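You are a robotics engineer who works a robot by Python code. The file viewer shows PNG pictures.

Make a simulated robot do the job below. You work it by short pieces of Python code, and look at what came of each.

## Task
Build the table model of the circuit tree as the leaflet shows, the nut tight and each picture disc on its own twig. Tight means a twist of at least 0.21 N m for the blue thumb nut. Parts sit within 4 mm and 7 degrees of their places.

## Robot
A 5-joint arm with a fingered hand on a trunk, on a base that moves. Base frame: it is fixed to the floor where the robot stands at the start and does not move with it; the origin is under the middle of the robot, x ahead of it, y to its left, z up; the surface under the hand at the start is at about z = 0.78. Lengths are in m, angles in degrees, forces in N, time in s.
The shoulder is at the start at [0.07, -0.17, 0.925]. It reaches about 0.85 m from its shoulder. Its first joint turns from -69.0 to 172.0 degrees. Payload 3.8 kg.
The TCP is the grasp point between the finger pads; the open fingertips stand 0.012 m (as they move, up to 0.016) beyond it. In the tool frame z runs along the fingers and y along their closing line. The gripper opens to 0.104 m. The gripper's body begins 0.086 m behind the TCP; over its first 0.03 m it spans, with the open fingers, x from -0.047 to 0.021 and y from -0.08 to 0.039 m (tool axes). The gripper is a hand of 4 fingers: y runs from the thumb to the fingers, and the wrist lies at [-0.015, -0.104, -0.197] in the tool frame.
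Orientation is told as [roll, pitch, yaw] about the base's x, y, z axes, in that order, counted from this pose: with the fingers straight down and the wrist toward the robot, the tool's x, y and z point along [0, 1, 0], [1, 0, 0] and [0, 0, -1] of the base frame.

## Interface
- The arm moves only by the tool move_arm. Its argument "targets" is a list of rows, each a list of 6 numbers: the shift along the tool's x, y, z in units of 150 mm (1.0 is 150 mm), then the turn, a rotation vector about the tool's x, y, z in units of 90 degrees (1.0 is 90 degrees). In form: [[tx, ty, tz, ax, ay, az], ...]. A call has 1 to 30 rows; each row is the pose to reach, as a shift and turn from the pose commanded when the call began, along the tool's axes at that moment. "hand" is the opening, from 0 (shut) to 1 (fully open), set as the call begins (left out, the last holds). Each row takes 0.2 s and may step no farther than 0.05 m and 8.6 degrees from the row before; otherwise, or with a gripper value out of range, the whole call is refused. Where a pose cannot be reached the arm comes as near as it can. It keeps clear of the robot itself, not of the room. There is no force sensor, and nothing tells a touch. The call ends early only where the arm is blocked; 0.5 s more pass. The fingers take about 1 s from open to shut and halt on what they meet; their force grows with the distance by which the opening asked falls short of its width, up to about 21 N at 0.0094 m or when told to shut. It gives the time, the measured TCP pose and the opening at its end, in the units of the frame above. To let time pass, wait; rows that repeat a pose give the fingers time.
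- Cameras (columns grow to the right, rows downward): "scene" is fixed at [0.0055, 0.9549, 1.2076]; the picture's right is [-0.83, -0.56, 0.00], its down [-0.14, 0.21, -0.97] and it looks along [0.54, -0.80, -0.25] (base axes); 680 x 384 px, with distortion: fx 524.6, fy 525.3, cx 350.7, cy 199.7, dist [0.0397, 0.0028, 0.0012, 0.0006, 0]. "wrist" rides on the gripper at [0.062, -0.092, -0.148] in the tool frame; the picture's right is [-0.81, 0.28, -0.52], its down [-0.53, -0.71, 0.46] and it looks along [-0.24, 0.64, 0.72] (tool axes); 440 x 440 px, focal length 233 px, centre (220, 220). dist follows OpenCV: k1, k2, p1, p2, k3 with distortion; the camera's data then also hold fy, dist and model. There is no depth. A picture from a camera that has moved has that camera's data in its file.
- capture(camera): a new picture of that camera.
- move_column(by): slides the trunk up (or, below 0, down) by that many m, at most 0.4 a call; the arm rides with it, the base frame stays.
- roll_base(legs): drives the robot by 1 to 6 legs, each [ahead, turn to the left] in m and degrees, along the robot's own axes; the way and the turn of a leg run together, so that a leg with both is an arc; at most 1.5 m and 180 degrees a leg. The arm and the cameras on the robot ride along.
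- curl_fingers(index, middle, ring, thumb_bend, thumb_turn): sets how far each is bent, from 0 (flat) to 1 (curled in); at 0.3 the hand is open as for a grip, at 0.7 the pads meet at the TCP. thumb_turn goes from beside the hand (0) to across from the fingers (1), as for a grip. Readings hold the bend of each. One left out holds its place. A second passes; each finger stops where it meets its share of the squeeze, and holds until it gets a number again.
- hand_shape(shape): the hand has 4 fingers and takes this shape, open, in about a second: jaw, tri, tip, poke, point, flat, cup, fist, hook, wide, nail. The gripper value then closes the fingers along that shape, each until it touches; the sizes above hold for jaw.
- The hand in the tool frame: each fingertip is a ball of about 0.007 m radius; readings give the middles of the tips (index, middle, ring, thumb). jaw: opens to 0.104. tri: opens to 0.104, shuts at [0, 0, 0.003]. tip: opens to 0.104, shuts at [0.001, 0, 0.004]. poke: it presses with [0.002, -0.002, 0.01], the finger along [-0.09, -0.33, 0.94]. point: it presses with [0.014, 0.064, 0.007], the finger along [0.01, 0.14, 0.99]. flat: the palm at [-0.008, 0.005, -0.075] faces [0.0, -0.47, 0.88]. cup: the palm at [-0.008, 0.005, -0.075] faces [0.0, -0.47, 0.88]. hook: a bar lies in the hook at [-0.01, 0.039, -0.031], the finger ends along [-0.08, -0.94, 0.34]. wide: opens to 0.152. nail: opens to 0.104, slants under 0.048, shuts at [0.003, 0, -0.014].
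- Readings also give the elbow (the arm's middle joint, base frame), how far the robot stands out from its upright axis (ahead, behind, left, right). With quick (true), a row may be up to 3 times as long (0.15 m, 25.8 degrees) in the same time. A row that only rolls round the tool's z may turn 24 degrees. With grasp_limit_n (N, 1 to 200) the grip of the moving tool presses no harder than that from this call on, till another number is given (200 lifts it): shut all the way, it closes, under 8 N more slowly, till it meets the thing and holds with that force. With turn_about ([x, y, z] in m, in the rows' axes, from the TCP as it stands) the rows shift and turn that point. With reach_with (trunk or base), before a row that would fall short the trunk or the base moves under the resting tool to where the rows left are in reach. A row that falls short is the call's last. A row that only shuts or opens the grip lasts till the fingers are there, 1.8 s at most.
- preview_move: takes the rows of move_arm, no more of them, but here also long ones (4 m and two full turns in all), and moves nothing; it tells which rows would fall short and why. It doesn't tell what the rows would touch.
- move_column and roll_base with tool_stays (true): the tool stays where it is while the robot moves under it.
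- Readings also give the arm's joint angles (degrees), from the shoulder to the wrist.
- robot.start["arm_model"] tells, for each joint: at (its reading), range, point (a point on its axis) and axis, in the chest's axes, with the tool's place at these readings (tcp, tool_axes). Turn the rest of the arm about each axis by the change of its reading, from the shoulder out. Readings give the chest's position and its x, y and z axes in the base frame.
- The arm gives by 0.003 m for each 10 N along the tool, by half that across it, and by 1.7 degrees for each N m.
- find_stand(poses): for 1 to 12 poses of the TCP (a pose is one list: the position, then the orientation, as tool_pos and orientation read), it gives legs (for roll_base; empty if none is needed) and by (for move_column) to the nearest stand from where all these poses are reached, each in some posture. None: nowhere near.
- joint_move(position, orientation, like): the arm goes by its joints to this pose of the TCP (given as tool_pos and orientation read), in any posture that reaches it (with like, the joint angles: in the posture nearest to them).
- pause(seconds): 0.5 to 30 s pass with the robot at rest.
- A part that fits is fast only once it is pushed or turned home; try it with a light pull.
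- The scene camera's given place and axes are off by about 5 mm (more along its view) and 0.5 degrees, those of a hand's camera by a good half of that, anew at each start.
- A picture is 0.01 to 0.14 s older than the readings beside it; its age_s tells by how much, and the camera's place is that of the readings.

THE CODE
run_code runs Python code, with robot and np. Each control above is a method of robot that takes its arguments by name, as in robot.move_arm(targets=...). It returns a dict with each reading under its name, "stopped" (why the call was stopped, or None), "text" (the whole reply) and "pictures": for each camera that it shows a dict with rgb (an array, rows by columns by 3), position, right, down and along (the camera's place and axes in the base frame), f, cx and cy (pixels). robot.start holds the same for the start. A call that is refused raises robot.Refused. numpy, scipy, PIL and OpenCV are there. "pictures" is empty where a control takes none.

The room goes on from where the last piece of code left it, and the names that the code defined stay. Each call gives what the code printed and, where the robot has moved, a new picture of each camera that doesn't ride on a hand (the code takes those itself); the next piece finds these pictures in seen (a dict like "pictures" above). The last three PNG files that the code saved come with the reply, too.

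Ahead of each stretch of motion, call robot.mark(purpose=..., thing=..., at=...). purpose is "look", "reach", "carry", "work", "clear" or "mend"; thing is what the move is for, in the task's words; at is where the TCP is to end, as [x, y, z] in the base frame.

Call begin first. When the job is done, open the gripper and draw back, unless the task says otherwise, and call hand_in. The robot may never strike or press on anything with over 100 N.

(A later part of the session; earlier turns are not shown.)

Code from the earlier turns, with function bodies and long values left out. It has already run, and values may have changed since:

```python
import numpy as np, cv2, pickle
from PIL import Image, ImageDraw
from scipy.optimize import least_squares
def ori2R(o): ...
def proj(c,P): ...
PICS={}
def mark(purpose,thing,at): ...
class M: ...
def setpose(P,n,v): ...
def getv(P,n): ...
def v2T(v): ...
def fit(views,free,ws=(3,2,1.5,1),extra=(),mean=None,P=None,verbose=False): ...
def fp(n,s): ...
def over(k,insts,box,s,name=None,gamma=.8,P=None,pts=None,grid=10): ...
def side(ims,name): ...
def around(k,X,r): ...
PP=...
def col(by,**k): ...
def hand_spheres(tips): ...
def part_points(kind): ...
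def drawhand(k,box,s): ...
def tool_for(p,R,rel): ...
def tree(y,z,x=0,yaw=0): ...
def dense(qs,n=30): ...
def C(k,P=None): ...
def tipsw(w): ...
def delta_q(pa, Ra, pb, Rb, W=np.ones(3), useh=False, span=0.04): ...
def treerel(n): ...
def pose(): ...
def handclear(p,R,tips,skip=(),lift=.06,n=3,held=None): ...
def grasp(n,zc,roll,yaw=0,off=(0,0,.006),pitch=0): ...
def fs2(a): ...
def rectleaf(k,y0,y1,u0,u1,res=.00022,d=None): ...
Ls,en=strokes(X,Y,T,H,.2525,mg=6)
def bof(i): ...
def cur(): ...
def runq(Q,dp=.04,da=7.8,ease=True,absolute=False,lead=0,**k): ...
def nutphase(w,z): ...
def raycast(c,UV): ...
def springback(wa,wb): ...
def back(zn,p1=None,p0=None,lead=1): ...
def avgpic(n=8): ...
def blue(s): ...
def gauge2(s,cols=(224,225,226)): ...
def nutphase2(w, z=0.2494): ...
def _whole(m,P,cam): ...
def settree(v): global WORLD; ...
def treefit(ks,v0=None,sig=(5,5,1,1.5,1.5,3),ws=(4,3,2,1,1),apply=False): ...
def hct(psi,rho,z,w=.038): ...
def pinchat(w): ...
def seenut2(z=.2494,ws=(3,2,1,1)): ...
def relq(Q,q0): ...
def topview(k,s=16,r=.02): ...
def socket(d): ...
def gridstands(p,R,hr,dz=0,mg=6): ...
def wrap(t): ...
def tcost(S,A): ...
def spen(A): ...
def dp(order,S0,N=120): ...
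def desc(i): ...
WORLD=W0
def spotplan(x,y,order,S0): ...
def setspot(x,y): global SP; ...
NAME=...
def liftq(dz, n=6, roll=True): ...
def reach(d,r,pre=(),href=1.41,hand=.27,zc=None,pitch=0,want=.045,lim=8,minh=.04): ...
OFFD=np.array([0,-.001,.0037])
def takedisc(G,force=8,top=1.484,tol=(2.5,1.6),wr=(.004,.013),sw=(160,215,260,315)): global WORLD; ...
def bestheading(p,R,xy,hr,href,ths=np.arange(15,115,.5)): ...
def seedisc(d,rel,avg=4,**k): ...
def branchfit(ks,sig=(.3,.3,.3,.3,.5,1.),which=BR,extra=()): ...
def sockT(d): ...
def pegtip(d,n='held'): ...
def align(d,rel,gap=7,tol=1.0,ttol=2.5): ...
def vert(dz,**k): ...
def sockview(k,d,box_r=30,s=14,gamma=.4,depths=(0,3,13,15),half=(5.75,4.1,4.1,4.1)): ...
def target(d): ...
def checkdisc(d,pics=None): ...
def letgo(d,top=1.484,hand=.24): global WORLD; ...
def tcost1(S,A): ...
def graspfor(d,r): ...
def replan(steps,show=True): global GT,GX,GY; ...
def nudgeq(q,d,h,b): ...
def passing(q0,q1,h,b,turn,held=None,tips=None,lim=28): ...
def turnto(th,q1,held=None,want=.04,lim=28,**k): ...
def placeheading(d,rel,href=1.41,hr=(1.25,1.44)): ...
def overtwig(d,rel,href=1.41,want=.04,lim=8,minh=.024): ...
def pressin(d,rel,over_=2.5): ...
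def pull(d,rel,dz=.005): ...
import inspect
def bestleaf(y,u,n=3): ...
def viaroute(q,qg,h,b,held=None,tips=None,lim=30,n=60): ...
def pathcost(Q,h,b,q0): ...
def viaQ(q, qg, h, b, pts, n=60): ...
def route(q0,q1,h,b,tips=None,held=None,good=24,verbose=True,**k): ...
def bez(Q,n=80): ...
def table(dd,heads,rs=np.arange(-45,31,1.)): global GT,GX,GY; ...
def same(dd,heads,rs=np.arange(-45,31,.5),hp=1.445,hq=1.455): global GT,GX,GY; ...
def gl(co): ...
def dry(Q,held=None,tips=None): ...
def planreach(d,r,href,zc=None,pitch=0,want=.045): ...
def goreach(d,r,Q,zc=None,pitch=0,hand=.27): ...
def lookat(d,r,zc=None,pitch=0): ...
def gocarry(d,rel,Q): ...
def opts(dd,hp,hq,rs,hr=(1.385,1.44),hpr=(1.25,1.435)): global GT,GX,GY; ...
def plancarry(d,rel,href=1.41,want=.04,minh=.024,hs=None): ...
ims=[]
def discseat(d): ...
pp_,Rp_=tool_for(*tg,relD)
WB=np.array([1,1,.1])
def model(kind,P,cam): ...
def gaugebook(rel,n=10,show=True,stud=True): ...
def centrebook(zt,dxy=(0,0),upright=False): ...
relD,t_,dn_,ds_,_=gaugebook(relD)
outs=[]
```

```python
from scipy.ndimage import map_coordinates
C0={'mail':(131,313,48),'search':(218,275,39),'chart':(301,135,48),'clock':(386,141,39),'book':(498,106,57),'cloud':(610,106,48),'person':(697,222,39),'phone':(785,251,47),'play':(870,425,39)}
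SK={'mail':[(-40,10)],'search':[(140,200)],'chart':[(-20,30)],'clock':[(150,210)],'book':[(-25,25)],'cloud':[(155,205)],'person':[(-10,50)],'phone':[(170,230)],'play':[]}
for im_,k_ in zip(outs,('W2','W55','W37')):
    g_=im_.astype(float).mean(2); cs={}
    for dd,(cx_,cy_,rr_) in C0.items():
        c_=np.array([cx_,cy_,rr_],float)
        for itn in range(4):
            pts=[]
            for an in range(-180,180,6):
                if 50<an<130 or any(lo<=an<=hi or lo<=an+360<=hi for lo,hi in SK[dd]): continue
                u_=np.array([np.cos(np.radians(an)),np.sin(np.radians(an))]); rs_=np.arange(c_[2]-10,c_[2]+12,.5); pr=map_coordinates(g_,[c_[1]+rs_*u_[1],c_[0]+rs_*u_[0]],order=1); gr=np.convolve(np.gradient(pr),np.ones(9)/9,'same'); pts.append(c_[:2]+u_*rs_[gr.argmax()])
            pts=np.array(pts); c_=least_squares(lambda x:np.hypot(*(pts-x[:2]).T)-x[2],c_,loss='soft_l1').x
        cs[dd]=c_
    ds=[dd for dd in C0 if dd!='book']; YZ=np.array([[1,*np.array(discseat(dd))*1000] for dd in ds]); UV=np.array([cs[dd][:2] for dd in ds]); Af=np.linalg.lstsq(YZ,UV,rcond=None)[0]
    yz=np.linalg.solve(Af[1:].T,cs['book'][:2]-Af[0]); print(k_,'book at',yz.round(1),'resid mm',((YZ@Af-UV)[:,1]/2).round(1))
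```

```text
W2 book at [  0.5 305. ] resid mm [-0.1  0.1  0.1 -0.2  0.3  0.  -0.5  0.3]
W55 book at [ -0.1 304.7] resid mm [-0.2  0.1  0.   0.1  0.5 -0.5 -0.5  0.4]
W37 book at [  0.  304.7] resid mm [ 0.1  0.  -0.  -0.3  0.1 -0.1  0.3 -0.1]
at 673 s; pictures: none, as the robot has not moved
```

```python
print({k_:round(float(v_),2) for k_,v_ in PP.items() if k_.split('.')[0] in('rod','hub','sock') or (k_.split('.')[0] in('purple','blue','green','gray') )})
print({n_:treerel(n_+'T').round(2).tolist() for n_ in('purple','blue','green','gray')})
m_=model('purple',PP,np.array([0,0,1.])); 
for n_ in('purple','blue','green','gray'):
    P_=part_points(n_); mid=P_[(np.abs(P_[:,1])>.02)&(np.abs(P_[:,1])<.03)]; print(n_,mid[:,2].min()*1000,mid[:,2].max()*1000)
```

```text
{'hub.h': 19.74, 'rod.w': 7.77, 'rod.z': 9.97, 'sock.h': 17.07, 'sock.a': 7.89, 'sock.b': 5.75}
{'purple': [0.32, 0.1, 90.45, -0.03, 0.07, 0.21], 'blue': [-0.06, 0.06, 135.46, -0.04, 0.06, 0.13], 'green': [-0.26, 0.07, 180.48, 0.08, 0.01, -0.43], 'gray': [0.09, -0.1, 225.43, -0.04, -0.01, 179.53]}
purple 6.0808458537462275 13.85472072940814
blue 6.0808458537462275 13.85472072940814
green 6.0808458537462275 13.85472072940814
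gray 6.0808458537462275 13.85472072940814
at 673 s; pictures: none, as the robot has not moved
```

```python
ZR={'purple':100.42,'blue':145.43,'green':190.45}; YR={'purple':(25,145),'blue':(25,105),'green':(25,62)}
for im_,k_ in zip(outs,('W2','W55','W37')):
    g_=im_.astype(float).mean(2); cs={}
    for dd,(cx_,cy_,rr_) in C0.items():
        c_=np.array([cx_,cy_,rr_],float)
        for itn in range(4):
            pts=[]
            for an in range(-180,180,6):
                if 50<an<130 or any(lo<=an<=hi or lo<=an+360<=hi for lo,hi in SK[dd]): continue
                u_=np.array([np.cos(np.radians(an)),np.sin(np.radians(an))]); rs_=np.arange(c_[2]-10,c_[2]+12,.5); pr=map_coordinates(g_,[c_[1]+rs_*u_[1],c_[0]+rs_*u_[0]],order=1); gr=np.convolve(np.gradient(pr),np.ones(9)/9,'same'); pts.append(c_[:2]+u_*rs_[gr.argmax()])
            pts=np.array(pts); c_=least_squares(lambda x:np.hypot(*(pts-x[:2]).T)-x[2],c_,loss='soft_l1').x
        cs[dd]=c_
    ds=[dd for dd in C0 if dd!='book']; YZ=np.array([[1,*np.array(discseat(dd))*1000] for dd in ds]); UV=np.array([cs[dd][:2] for dd in ds]); Af=np.linalg.lstsq(YZ,UV,rcond=None)[0]
    o_=[]
    for n_,z_ in ZR.items():
        zz_=[]
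        for y_ in np.r_[np.arange(*YR[n_],2.),-np.arange(*YR[n_],2.)]:
            u_,v_=np.array([1,y_,z_])@Af; vs=np.arange(v_-26,v_+26,.5)
            if vs.max()>698: continue
            pr=map_coordinates(g_,[vs,np.full(len(vs),u_)],order=1); wt=np.clip(np.percentile(pr,85)-40-pr,0,None); vc=(wt*vs).sum()/wt.sum(); zz_.append(np.linalg.solve(Af[1:].T,np.array([u_,vc])-Af[0])[1]-z_)
        o_.append((n_,round(float(np.median(zz_)),2)))
    print(k_,'rods seen off by',o_,'scale',Af[1:].round(3).tolist())
```

```text
W2 rods seen off by [('purple', 0.35), ('blue', 0.51), ('green', 0.52)] scale [[-2.035, -0.151], [-0.004, -2.013]]
W55 rods seen off by [('purple', -0.49), ('blue', -0.17), ('green', -0.0)] scale [[-2.051, -0.156], [0.001, -2.005]]
code305:20: RuntimeWarning: invalid value encountered in scalar divide
  pr=map_coordinates(g_,[vs,np.full(len(vs),u_)],order=1); wt=np.clip(np.percentile(pr,85)-40-pr,0,None); vc=(wt*vs).sum()/wt.sum(); zz_.append(np.linalg.solve(Af[1:].T,np.array([u_,vc])-Af[0])[1]-z_)
W37 rods seen off by [('purple', nan), ('blue', 1.1), ('green', 0.44)] scale [[-2.031, -0.16], [0.003, -2.023]]
at 673 s; pictures: none, as the robot has not moved
```

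```python
mark('work',NAME['book'],pose()[0]-[0,0,.002])
pt,Rt=pose(); q1,h,m,er=delta_q(pt,Rt,pt+[0,0,-.004],Rt,W=WB); print(np.round(er,2))
runq(dense([cur()[0],q1],10),dp=.002,da=4,ease=False,lead=2,hand=0,grasp_limit_n=21)
relD,t_,dn_,ds_,_=gaugebook(relD)
```

```text
[0.01 0.01 0.07]
arm t 673.9 p [0.5243, 0.47, 1.1058] o [-5.7, 1.0, 11.1] w 0.0059 q [ 35.8  26.6  81.2 -89.9  28.1] h 1.4257 base [-0.1852, 0.2595, 51.8] stop None
held [ 520.6  470.8 1100.8   -0.4   -0.    12.8] score 0.65 tries 1 sd [0.2, 0.1, 0.3, 0.5, 0.3, 0.7] change in hand [ 0.2 -0.2 -0.5] [-0.3  0.1  0.1]
foot from model axis [ -0.59   0.48 -11.77] | nut seen at [-0.03  0.06  0.08] stud at [0. 0. 0.] | foot-nut [ -0.56   0.41 -11.84] foot-stud [ -0.59   0.48 -11.77] tilt [-0.42 -0.02  1.42]
at 674 s; pictures: scene, a.png
```

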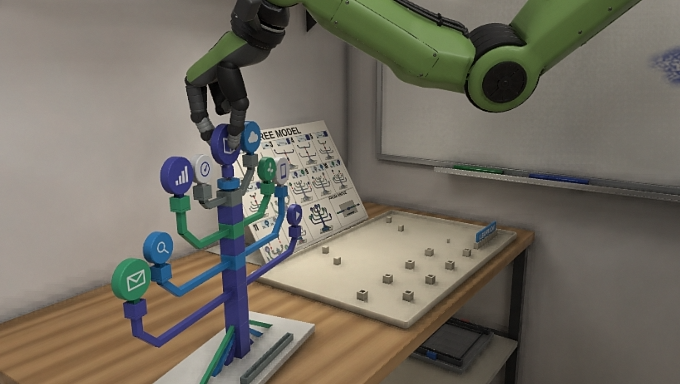

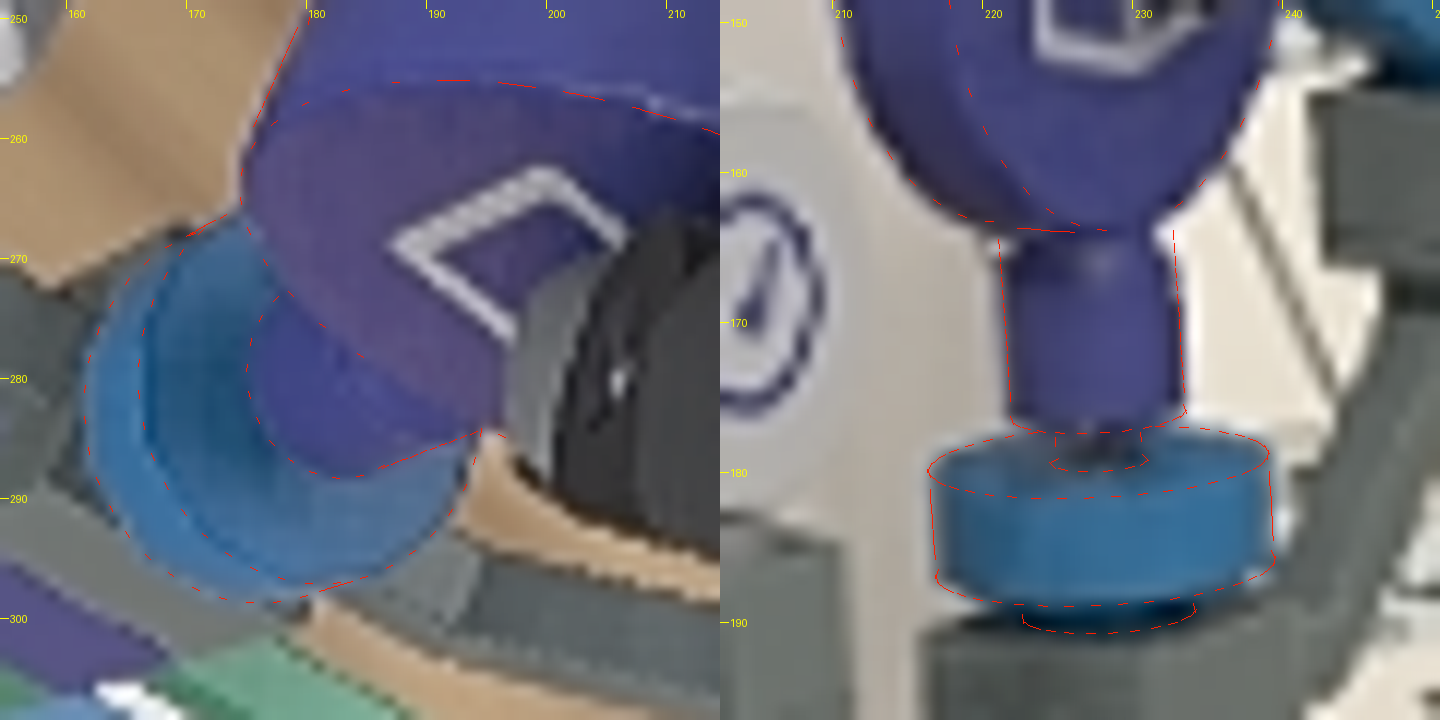

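```python
z0_=t_[2]
pt,Rt=pose(); q1,h,m,er=delta_q(pt,Rt,pt+[0,0,.011],Rt,W=WB)
mark('work',NAME['book'],pt+[0,0,.002])
runq(dense([cur()[0],q1],10),dp=.004,da=4,ease=False,grasp_limit_n=8)
relD,t_,dn_,ds_,(w,s)=gaugebook(relD); print('cap rose',round(t_[2]-z0_,2))
Xp=np.array([.4701,-.1674,.79]); zoom_=over(s,[],around(s,Xp,14),24); zoom_=Image.fromarray(np.array(zoom_)); zoom_.save('b.png'); print(proj(C(s),np.array([[.4701,-.1674,z_] for z_ in(.785,.790,.795,.80)])))
```

```text
arm t 675.0 p [0.5242, 0.4694, 1.1072] o [-5.9, 1.4, 10.9] w 0.0065 q [ 36.   26.7  81.5 -91.   27.9] h 1.4248 base [-0.1852, 0.2595, 51.8] stop None
held [ 520.6  470.8 1100.8   -0.6   -0.    12.7] score 0.63 tries 1 sd [0.3, 0.1, 0.3, 0.5, 0.3, 0.7] change in hand [ 0.1 -0.3  1.1] [ 0.1 -0.5 -0. ]
foot from model axis [ -0.56   0.33 -11.69] | nut seen at [-0.02  0.05  0.06] stud at [0. 0. 0.] | foot-nut [ -0.54   0.28 -11.75] foot-stud [ -0.56   0.33 -11.69] tilt [-0.61 -0.05  1.37]
cap rose 0.08
[[447.771  242.0045]
 [447.8617 240.0209]
 [447.9528 238.0334]
 [448.0442 236.0419]]
at 675 s; pictures: scene, a.png, b.png
```

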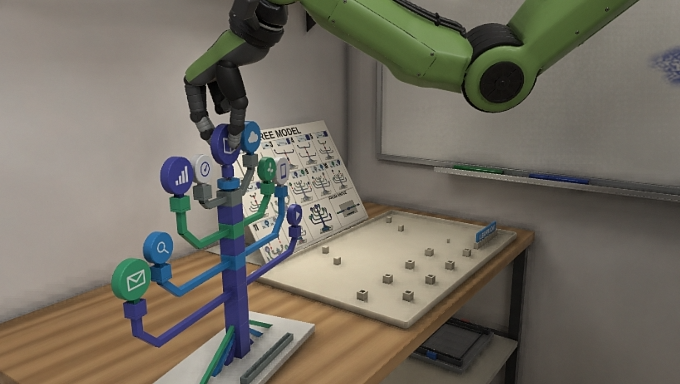

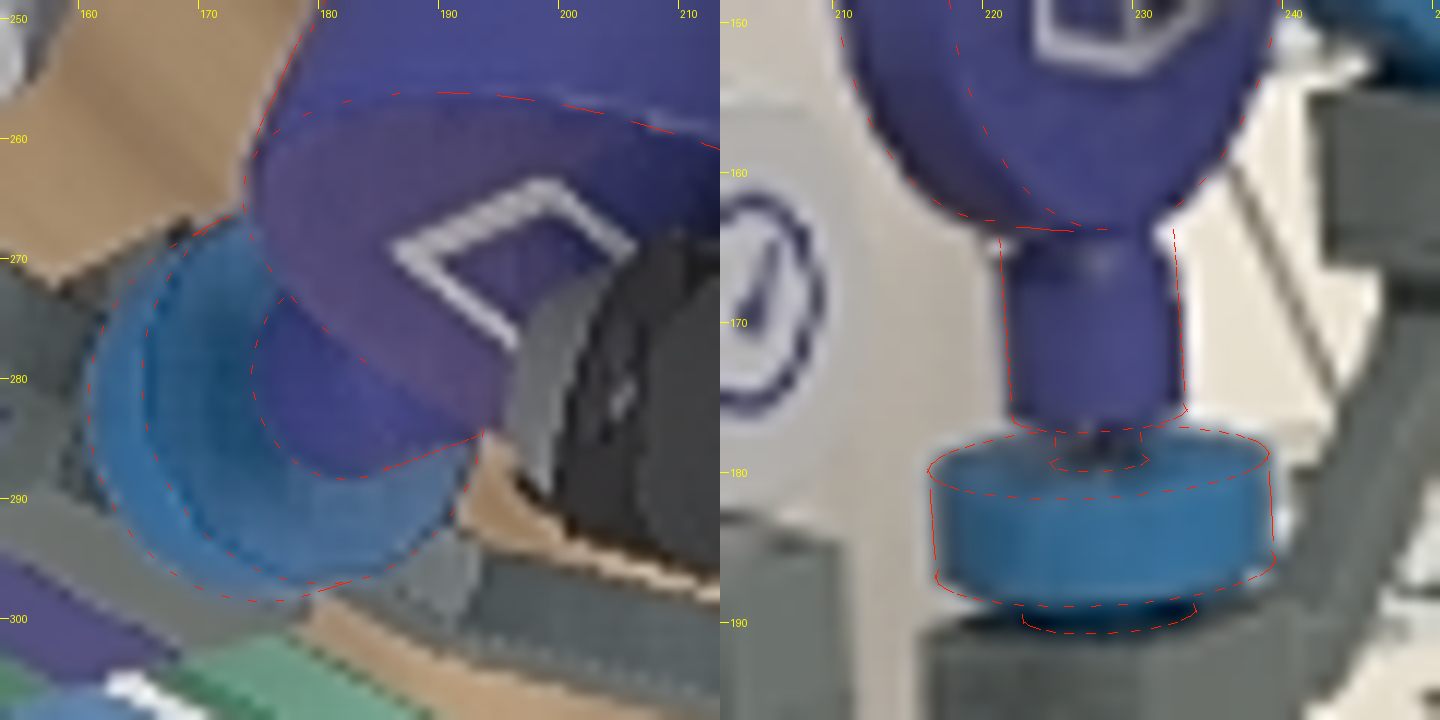

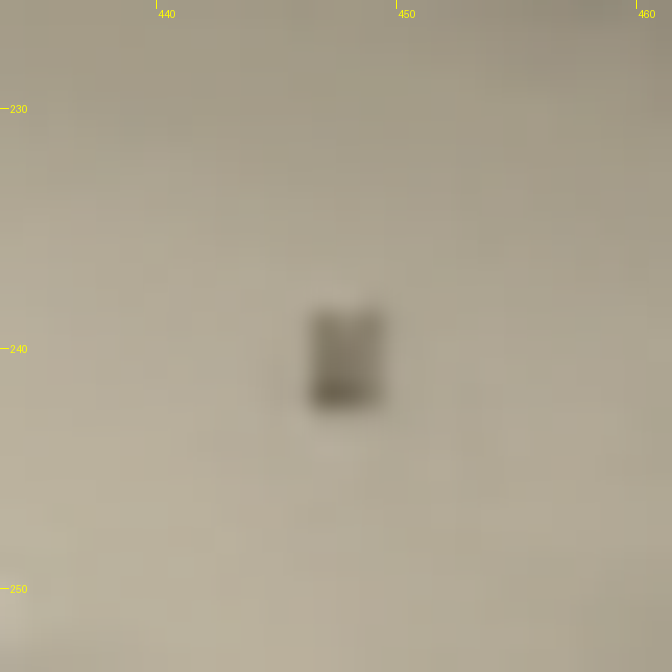

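```python
def discseat(d):
    if d=='book': return 0,.3068
    y,z=socket(d); return y,z+PP['d_'+d+'.r']/1000+.003
letgo('book')
```

```text
arm t 676.4 p [0.5244, 0.4685, 1.1066] o [-6.0, 1.4, 10.9] w 0.0246 q [ 36.1  26.7  81.4 -91.   27.8] h 1.4249 base [-0.1852, 0.2595, 51.8] stop None
   tips [[0.0085, 0.019, 0.0039], [-0.0078, 0.0187, 0.0042], [-0.0001, -0.0213, 0.0033]]
 [('thumb-bookT', 5.3), ('middle-bookT', 9.1), ('index-bookT', 9.5)]
col t 677.7 p [0.5231, 0.4687, 1.1657] o [-6.1, 1.6, 10.9] w 0.0246 q [ 35.9  26.7  81.4 -90.9  27.9] h 1.4839 base [-0.1852, 0.2595, 51.8] stop None
book off its place by [-0.6  0.6  0.2] mm [0.3 0.2 1.2] deg
at 678 s; pictures: scene, a.png
```

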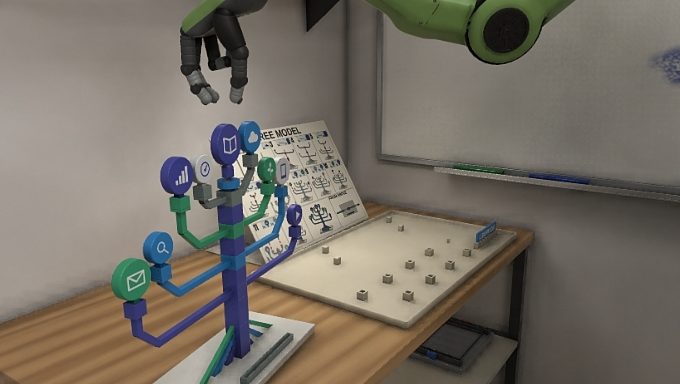

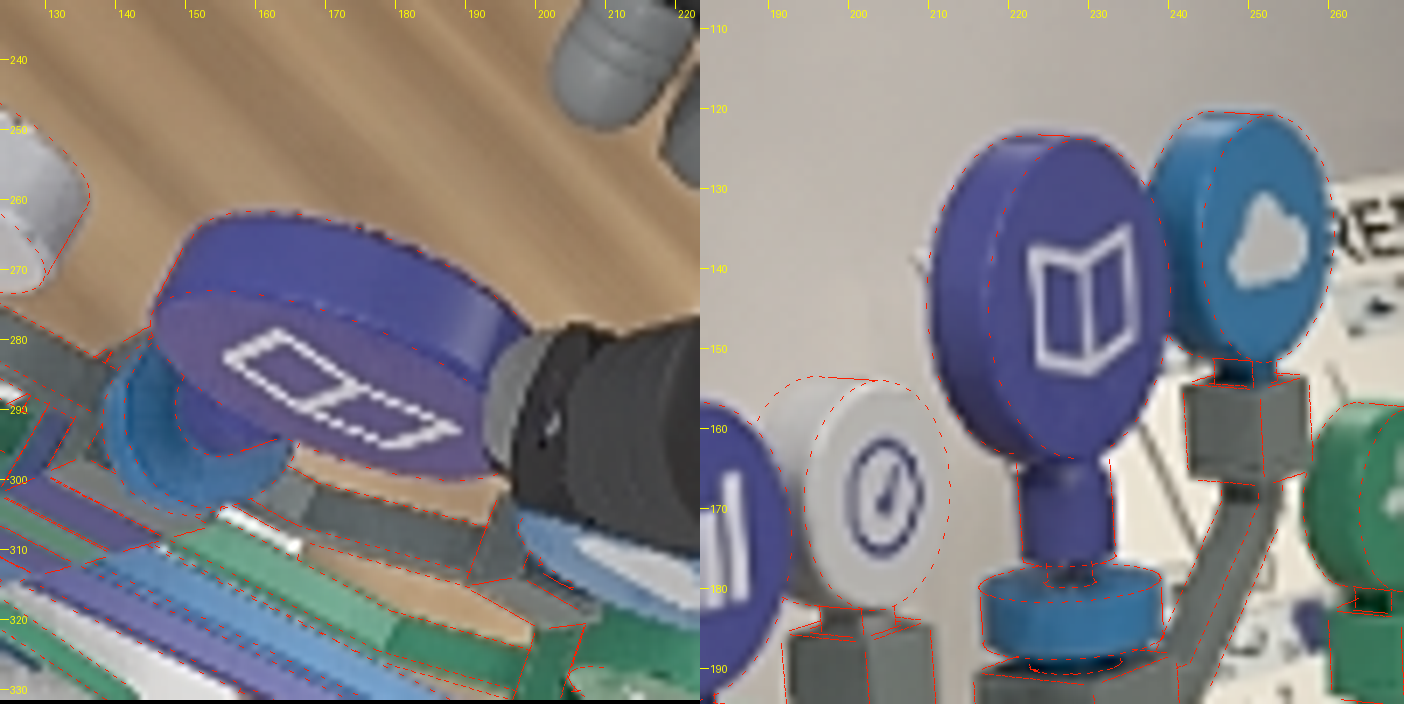

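```python
print({k_:round(float(v_),2) for k_,v_ in PP.items() if k_.split('.')[0] in('slot','sign','plate','root')}, getv(PP,'sign0'))
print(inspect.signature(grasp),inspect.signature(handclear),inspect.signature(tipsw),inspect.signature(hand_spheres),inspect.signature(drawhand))
tgS=target('sign')
for pit in (0,-3,-5,-8):
  for yo in (.03,.045):
    row=[]
    for r_ in (-45,-35,-25,-15,-5,5):
        pg,Rg,rel=grasp('sign0',(0,yo,.024),r_,off=OFFD,pitch=pit); pp_,Rp_=tool_for(*tgS,rel)
        c1=handclear(pp_,Rp_,tipsw(.004),lift=.02,n=1); c2=handclear(pp_,Rp_,tipsw(.014),lift=.02,n=1); row.append('%d: %.0f/%.0f %s'%(r_,c1[0][1],c2[0][1],c2[0][0]))
    print(pit,yo,' | '.join(row))
```

```text
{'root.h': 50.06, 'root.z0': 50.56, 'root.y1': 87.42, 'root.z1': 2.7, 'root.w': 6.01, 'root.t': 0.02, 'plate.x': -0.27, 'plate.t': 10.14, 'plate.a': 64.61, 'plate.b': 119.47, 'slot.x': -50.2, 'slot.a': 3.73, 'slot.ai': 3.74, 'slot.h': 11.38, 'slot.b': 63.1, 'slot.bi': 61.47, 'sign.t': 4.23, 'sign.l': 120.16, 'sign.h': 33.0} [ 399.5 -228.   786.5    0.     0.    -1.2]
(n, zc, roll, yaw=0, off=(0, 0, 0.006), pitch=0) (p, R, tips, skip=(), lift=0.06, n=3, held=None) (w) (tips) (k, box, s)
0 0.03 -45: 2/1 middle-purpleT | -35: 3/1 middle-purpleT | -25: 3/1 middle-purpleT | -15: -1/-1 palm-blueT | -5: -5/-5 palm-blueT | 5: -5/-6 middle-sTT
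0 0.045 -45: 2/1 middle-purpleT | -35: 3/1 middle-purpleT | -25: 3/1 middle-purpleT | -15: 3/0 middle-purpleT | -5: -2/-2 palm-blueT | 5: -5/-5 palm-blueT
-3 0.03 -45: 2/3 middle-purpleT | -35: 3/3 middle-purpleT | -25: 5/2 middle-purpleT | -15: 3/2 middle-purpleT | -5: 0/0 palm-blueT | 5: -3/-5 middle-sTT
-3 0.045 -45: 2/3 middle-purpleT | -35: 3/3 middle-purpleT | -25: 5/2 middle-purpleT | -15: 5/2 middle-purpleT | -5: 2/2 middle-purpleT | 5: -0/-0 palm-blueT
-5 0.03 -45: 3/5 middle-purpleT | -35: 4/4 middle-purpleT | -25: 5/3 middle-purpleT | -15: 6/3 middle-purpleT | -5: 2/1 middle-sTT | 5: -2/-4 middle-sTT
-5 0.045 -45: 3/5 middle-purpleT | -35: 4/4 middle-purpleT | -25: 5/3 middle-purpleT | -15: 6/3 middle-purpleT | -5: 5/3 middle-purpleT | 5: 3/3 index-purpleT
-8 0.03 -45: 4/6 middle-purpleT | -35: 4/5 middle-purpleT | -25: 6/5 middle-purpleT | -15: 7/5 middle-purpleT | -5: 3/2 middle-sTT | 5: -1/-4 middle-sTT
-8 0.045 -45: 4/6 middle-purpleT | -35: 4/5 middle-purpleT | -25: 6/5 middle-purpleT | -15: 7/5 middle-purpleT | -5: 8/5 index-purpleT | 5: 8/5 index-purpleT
at 678 s; pictures: none, as the robot has not moved
```

```python
ks=[k_ for k_ in PICS if k_.startswith('S')][-40:]
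print([(k_,C(k_)['st'].get('width'),np.round(C(k_)['st']['tool_pos'],2).tolist()) for k_ in ks][::3])
for w_ in (.004,.014):
    hsph=hand_spheres(tipsw(w_)); print(w_,[(l[2] if len(l)>2 else '',(np.array(l[0])*1000).round().tolist(),round(l[1]*1000,1)) for l in hsph if l[0][1]+l[1]>.036][:40])
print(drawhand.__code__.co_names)
```

```text
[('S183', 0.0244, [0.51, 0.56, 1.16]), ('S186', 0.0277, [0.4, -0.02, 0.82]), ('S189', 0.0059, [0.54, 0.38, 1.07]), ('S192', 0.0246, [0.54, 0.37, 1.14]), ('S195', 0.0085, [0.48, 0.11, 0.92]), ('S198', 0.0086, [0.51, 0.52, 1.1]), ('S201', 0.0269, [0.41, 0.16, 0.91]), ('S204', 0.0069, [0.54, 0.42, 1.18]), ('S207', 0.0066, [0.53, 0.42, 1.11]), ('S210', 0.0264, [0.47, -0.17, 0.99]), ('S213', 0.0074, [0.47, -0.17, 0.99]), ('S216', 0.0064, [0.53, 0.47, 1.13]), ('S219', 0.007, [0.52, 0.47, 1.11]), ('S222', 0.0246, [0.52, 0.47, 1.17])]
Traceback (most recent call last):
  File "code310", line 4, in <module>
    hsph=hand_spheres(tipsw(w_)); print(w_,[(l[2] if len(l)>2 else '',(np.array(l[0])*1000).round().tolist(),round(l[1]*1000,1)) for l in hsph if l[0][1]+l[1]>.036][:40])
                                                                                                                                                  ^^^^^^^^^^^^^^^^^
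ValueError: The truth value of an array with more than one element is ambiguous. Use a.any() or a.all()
at 678 s; pictures: none, as the robot has not moved
```

```python
hsph=hand_spheres(tipsw(.004)); print(type(hsph),len(hsph),[np.shape(x_) for x_ in hsph])
Cs,Rs,Ls=hsph[:3]
for c_,r_,l_ in zip(Cs,Rs,Ls):
    if c_[1]+r_>.033: print(l_,(c_*1000).round(1),round(r_*1000,1),round((c_[1]+r_)*1000,1))
def handon(k,box,sc):
    c=C(k); st=c['st']; p_=np.array(st['tool_pos']); R_=ori2R(st['orientation']); im=over(k,[],box,sc); from PIL import ImageDraw; dr=ImageDraw.Draw(im); Cs,Rs,Ls=hand_spheres(st['fingertips'])[:3]
    X=Cs@R_.T+p_; uv=proj(c,X); z=(X-c['position'])@c['along']
    for (u,v),r,zz_,l in zip(uv,Rs,z,Ls):
        rr=r*525/zz_*sc; x=(u-box[0]+.5)*sc; y=(v-box[1]+.5)*sc; dr.ellipse([x-rr,y-rr,x+rr,y+rr],outline=(255,255,0) if l in('index','middle') else (255,0,0))
    return im
ims=[]
for k_ in ('S195','S213','S216'):
    p_=np.array(C(k_)['st']['tool_pos'])+[0,0,.055]; rad=int(.085*525/np.linalg.norm(p_-C(k_)['position'])); ims.append(handon(k_,around(k_,p_,rad),int(260/rad)))
side(ims,'a.png')
```

```text
<class 'tuple'> 2 [(68, 4), (68,)]
Traceback (most recent call last):
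  File "code311", line 2, in <module>
    Cs,Rs,Ls=hsph[:3]
    ^^^^^^^^
ValueError: not enough values to unpack (expected 3, got 2)
at 678 s; pictures: none, as the robot has not moved
```

```python
for c_,l_ in zip(*hsph):
    if c_[1]+c_[3]>.033: print(l_,(c_*1000).round(1),round((c_[1]+c_[3])*1000,1))
def handon(k,box,sc):
    c=C(k); st=c['st']; p_=np.array(st['tool_pos']); R_=ori2R(st['orientation']); im=over(k,[],box,sc); from PIL import ImageDraw; dr=ImageDraw.Draw(im); S_,Ls=hand_spheres(st['fingertips'])
    X=S_[:,:3]@R_.T+p_; uv=proj(c,X); z=(X-c['position'])@c['along']
    for (u,v),r,zz_,l in zip(uv,S_[:,3],z,Ls):
        if l not in('index','middle','palm','ring'): continue
        rr=r*525/zz_*sc; x=(u-box[0]+.5)*sc; y=(v-box[1]+.5)*sc; dr.ellipse([x-rr,y-rr,x+rr,y+rr],outline=(255,255,0) if l in('index','middle') else (255,0,0))
    return im
ims=[]
for k_ in ('S195','S213','S216'):
    p_=np.array(C(k_)['st']['tool_pos'])+[0,0,.05]; rad=int(.075*525/np.linalg.norm(p_-C(k_)['position'])); ims.append(handon(k_,around(k_,p_,rad),int(260/rad)))
side(ims,'a.png')
```

```text
index [ 10.5  30.  -78.   10. ] 40.0
index [ 10.4  31.4 -65.1   9.9] 41.2
index [ 10.4  32.7 -52.1   9.8] 42.5
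index [ 10.3  34.1 -39.2   9.6] 43.7
index [ 10.2  35.4 -26.3   9.5] 44.9
index [ 10.2  35.4 -26.3   9. ] 44.4
index [ 10.1  30.2 -20.2   8.6] 38.8
index [ 10.1  25.  -14.2   8.2] 33.2
middle [-10.5  30.  -78.   10. ] 40.0
middle [-10.4  31.4 -65.1   9.9] 41.2
middle [-10.3  32.7 -52.1   9.8] 42.5
middle [-10.2  34.1 -39.2   9.6] 43.7
middle [-10.1  35.4 -26.3   9.5] 44.9
middle [-10.1  35.4 -26.3   9. ] 44.4
middle [-10.   30.2 -20.2   8.6] 38.8
middle [ -9.9  25.  -14.2   8.2] 33.2
ring [-31.  30. -78.  10.] 40.0
ring [-30.2  27.8 -65.2   9.9] 37.7
ring [-29.5  25.7 -52.4   9.8] 35.4
ring [-28.8  23.5 -39.5   9.6] 33.1
palm [-34.  28. -88.  14.] 42.0
palm [-12.  28. -88.  14.] 42.0
palm [  9.  28. -88.  14.] 42.0
at 678 s; pictures: a.png
```

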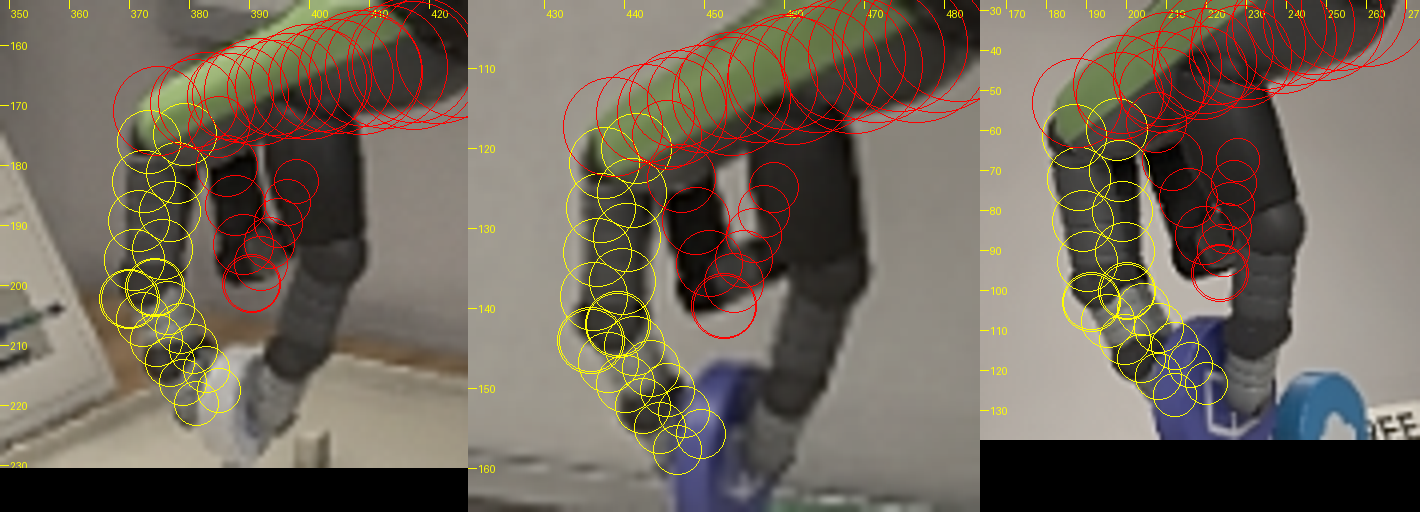

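```python
q,h,b=cur(); res=[]
for pit in (-1,-3):
  for yo in (.025,.04):
    for r_ in np.arange(-36,-4,2.):
        pg,Rg,rel=grasp('sign0',(0,yo,.024),r_,off=OFFD,pitch=pit); pp_,Rp_=tool_for(*tgS,rel)
        GT=np.arange(30,70,1.)+b[2]%1; GX=np.full(len(GT),b[0]); GY=np.full(len(GT),b[1]); A_=gridstands(pg,Rg,(1.2,1.435))
        GT=np.arange(50,112,1.); GX=np.full(len(GT),b[0]); GY=np.full(len(GT),b[1]); B_=gridstands(pp_,Rp_,(1.15,1.44))
        sa='%.0f..%.0f'%(A_[:,5].min(),A_[:,5].max()) if len(A_) else '-'; sb='%.0f(h%.2f)..%.0f(h%.2f)'%(B_[0,5],B_[0,6],B_[-1,5],B_[-1,6]) if len(B_) else '-'
        here=A_[np.abs(A_[:,5]-b[2])<.1] if len(A_) else []
        print(pit,yo,r_,'pick',sa,fs2(here[0])[15:] if len(here) else '','place',sb)
```

```text
-1 0.025 -36.0 pick 31..40  place 79(h1.20)..102(h1.44)
-1 0.025 -34.0 pick 31..39  place 78(h1.20)..100(h1.44)
-1 0.025 -32.0 pick 31..40  place 77(h1.21)..98(h1.44)
-1 0.025 -30.0 pick 31..40  place 76(h1.21)..97(h1.44)
-1 0.025 -28.0 pick 31..40  place 75(h1.22)..95(h1.44)
-1 0.025 -26.0 pick 36..41  place 74(h1.22)..94(h1.44)
-1 0.025 -24.0 pick 40..45  place 73(h1.23)..92(h1.44)
-1 0.025 -22.0 pick 39..46  place 72(h1.24)..91(h1.44)
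-1 0.025 -20.0 pick 39..47  place 70(h1.23)..89(h1.44)
-1 0.025 -18.0 pick 39..49  place 68(h1.21)..88(h1.44)
-1 0.025 -16.0 pick 33..52  h1.40 q[-34, 50, 27, 8, 77] place 65(h1.18)..86(h1.43)
-1 0.025 -14.0 pick 38..52  h1.40 q[-37, 51, 30, 9, 81] place 63(h1.16)..85(h1.44)
-1 0.025 -12.0 pick 38..50  place 62(h1.18)..83(h1.43)
-1 0.025 -10.0 pick 38..48  place 60(h1.17)..82(h1.44)
-1 0.025 -8.0 pick 38..50  place 58(h1.15)..80(h1.44)
-1 0.025 -6.0 pick 38..53  h1.37 q[-40, 53, 27, 20, 89] place 57(h1.18)..78(h1.43)
-1 0.04 -36.0 pick 31..42  place 81(h1.21)..104(h1.44)
-1 0.04 -34.0 pick 31..41  place 80(h1.21)..102(h1.44)
-1 0.04 -32.0 pick 31..41  place 79(h1.22)..100(h1.44)
-1 0.04 -30.0 pick 31..40  place 78(h1.22)..98(h1.44)
-1 0.04 -28.0 pick 31..40  place 76(h1.21)..96(h1.44)
-1 0.04 -26.0 pick 33..41  place 75(h1.21)..95(h1.44)
-1 0.04 -24.0 pick 40..42  place 74(h1.22)..93(h1.44)
-1 0.04 -22.0 pick 40..46  place 73(h1.23)..92(h1.44)
-1 0.04 -20.0 pick 34..50  place 72(h1.23)..90(h1.43)
-1 0.04 -18.0 pick 39..49  place 70(h1.22)..89(h1.44)
-1 0.04 -16.0 pick 33..48  place 68(h1.21)..88(h1.44)
-1 0.04 -14.0 pick 38..50  place 65(h1.17)..86(h1.44)
-1 0.04 -12.0 pick 38..52  h1.40 q[-36, 51, 30, 10, 81] place 63(h1.15)..85(h1.44)
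-1 0.04 -10.0 pick 32..53  h1.40 q[-38, 51, 31, 12, 84] place 62(h1.17)..83(h1.44)
-1 0.04 -8.0 pick 37..51  place 60(h1.16)..82(h1.44)
-1 0.04 -6.0 pick 37..49  place 59(h1.18)..80(h1.44)
-3 0.025 -36.0 pick 31..34  place 80(h1.20)..104(h1.44)
-3 0.025 -34.0 pick 31..35  place 79(h1.20)..102(h1.44)
-3 0.025 -32.0 pick 31..35  place 78(h1.21)..100(h1.44)
-3 0.025 -30.0 pick 31..35  place 77(h1.21)..99(h1.44)
-3 0.025 -28.0 pick 31..35  place 76(h1.22)..97(h1.43)
-3 0.025 -26.0 pick 31..36  place 75(h1.22)..96(h1.44)
-3 0.025 -24.0 pick 36..37  place 74(h1.23)..95(h1.44)
-3 0.025 -22.0 pick 33..41  place 72(h1.22)..93(h1.43)
-3 0.025 -20.0 pick 36..44  place 71(h1.22)..92(h1.44)
-3 0.025 -18.0 pick 36..43  place 70(h1.23)..91(h1.44)
-3 0.025 -16.0 pick 36..45  place 67(h1.20)..90(h1.44)
-3 0.025 -14.0 pick 36..47  place 65(h1.19)..88(h1.43)
-3 0.025 -12.0 pick 36..50  place 63(h1.17)..87(h1.44)
-3 0.025 -10.0 pick 31..47  place 61(h1.16)..86(h1.44)
-3 0.025 -8.0 pick 31..46  place 59(h1.15)..85(h1.44)
-3 0.025 -6.0 pick 31..46  place 58(h1.17)..83(h1.44)
-3 0.04 -36.0 pick 31..35  place 81(h1.19)..106(h1.44)
-3 0.04 -34.0 pick 31..36  place 80(h1.19)..104(h1.44)
-3 0.04 -32.0 pick 31..36  place 79(h1.20)..102(h1.44)
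-3 0.04 -30.0 pick 31..35  place 78(h1.20)..100(h1.44)
-3 0.04 -28.0 pick 31..36  place 77(h1.21)..99(h1.44)
-3 0.04 -26.0 pick 31..36  place 76(h1.21)..97(h1.44)
-3 0.04 -24.0 pick 31..37  place 75(h1.22)..96(h1.44)
-3 0.04 -22.0 pick 37..38  place 74(h1.22)..94(h1.43)
-3 0.04 -20.0 pick 33..41  place 73(h1.23)..93(h1.44)
-3 0.04 -18.0 pick 36..45  place 72(h1.24)..92(h1.44)
-3 0.04 -16.0 pick 32..47  place 69(h1.21)..91(h1.44)
-3 0.04 -14.0 pick 36..45  place 67(h1.19)..90(h1.44)
-3 0.04 -12.0 pick 36..46  place 64(h1.15)..88(h1.43)
-3 0.04 -10.0 pick 31..48  place 63(h1.17)..87(h1.44)
-3 0.04 -8.0 pick 36..51  place 61(h1.16)..86(h1.44)
-3 0.04 -6.0 pick 36..48  place 60(h1.17)..85(h1.44)
at 678 s; pictures: none, as the robot has not moved
```

```python
out=[]
for k_ in PICS:
    if not k_.startswith('W'): continue
    c=C(k_); X_=np.array([tree(y_,.012,x=-.05)[0] for y_ in(-.055,0,.055)]); z_=(X_-c['position'])@c['along']
    if z_.min()<.03: continue
    uv=proj(c,X_); ok=[(0<u_<439 and 0<v_<439 and not c['mask'][int(v_),int(u_)]) for u_,v_ in uv]
    if ok[2] and ok[1]: out.append((round(float(np.linalg.norm(X_[2]-c['position'])),3),k_,sum(ok)))
out.sort(); print(out[:16])
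w,s=avgpic(8); it=[('stand','stand')]
Xs=tree(0,.01,x=-.05)[0]
side([over(s,[],around(s,Xs,36),10),over(s,it,around(s,Xs,36),10)],'a.png')
ims=[]
for _,k_,_ in out[:3]: ims.append(over(k_,[],around(k_,tree(.02,.01,x=-.05)[0],60),4))
side(ims,'b.png')
```

```text
[(0.204, 'W13', 3), (0.241, 'W22', 3), (0.264, 'W30', 3), (0.287, 'W35', 3), (0.307, 'W43', 3), (0.307, 'W44', 3), (0.33, 'W51', 3), (0.349, 'W60', 3), (0.36, 'W119', 3), (0.367, 'W127', 3), (0.368, 'W67', 3), (0.37, 'W128', 3), (0.37, 'W66', 3), (0.375, 'W120', 3), (0.375, 'W121', 3), (0.379, 'W12', 3)]
at 678 s; pictures: a.png, b.png
```

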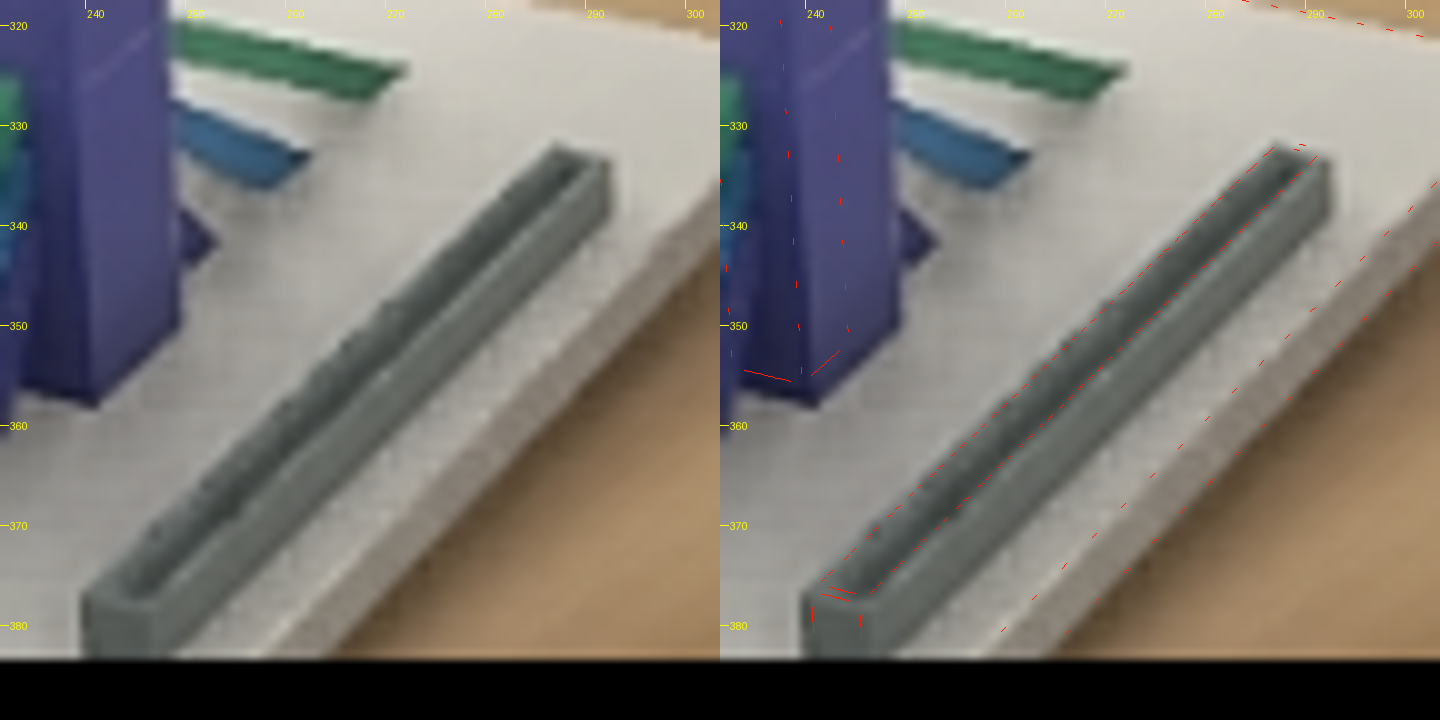

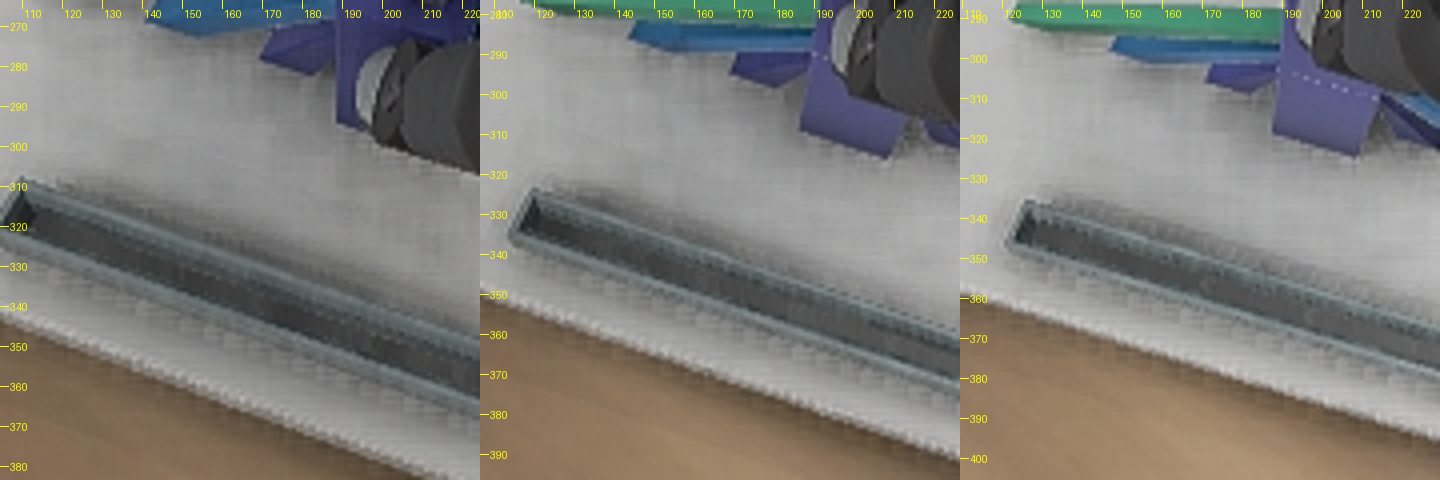

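```python
setpose(PP,'standA',getv(PP,'stand')+np.array([0,0,0,0,0,3.7])); 
iA=[('stand','standA')]; iB=[('stand','stand')]
# the stand's earlier pose, from the plate and the post alone
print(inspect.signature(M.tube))
occA=[]
old={k_:PP[k_] for k_ in PP if k_.startswith('slot.')}
PP['slot.a']=5.7; PP['slot.ai']=3.4; PP['slot.b']=64.5; PP['slot.bi']=62
ims=[]
for dv in [(0,0)]:
    fit({'W12':iA},fp('standA',[8,8,.3,.05,.05,3]),ws=(10,6,4,2,1)); print(getv(PP,'standA'))
side([over(k_,iA,(0,0,440,440),1) if False else over(k_,iA,around(k_,v2T(getv(PP,'standA'))[0]+[-.04,0,0],110),3) for k_ in('W12','W13')],'b.png')
```

```text
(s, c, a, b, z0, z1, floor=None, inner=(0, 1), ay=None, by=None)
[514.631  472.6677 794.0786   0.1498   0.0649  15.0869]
at 678 s; pictures: b.png
```

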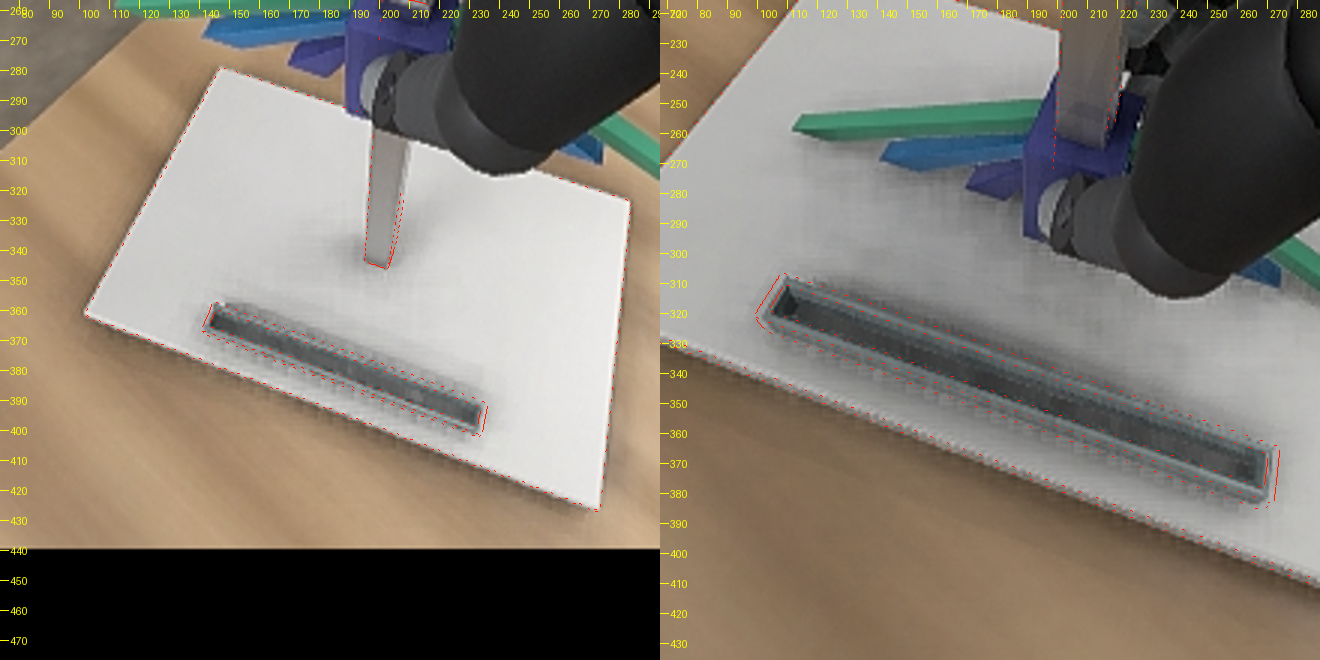

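```python
PP['slot.a']=5.0; PP['slot.ai']=2.6; PP['slot.b']=63.3; PP['slot.bi']=60.8
iB2=[('stand','stand'),('root','rootT',1)] if ('root','rootT') in WORLD else iB
fit({'W13':iA+[],'W22':iA,s:iB2},{'slot.a':.7,'slot.ai':.5,'slot.b':.7,'slot.bi':.7,'slot.h':1,'slot.x':.7},ws=(1.5,1,1)); print({k_:round(float(v_),2) for k_,v_ in PP.items() if k_.startswith('slot.')})
a1=over('W13',[],(95,298,155,345),11); a2=over('W13',iA,(95,298,155,345),11); a3=over('W13',[],(220,345,280,392),11); a4=over(s,iB,(235,337,295,384),11)
Image.fromarray(np.vstack([np.hstack([np.array(a1),np.array(a2)]),np.hstack([np.array(a3),np.array(a4)])])).save('b.png')
```

```text
{'slot.x': -50.32, 'slot.a': 4.99, 'slot.ai': 2.2, 'slot.h': 10.49, 'slot.b': 63.23, 'slot.bi': 61.52}
at 678 s; pictures: b.png
```

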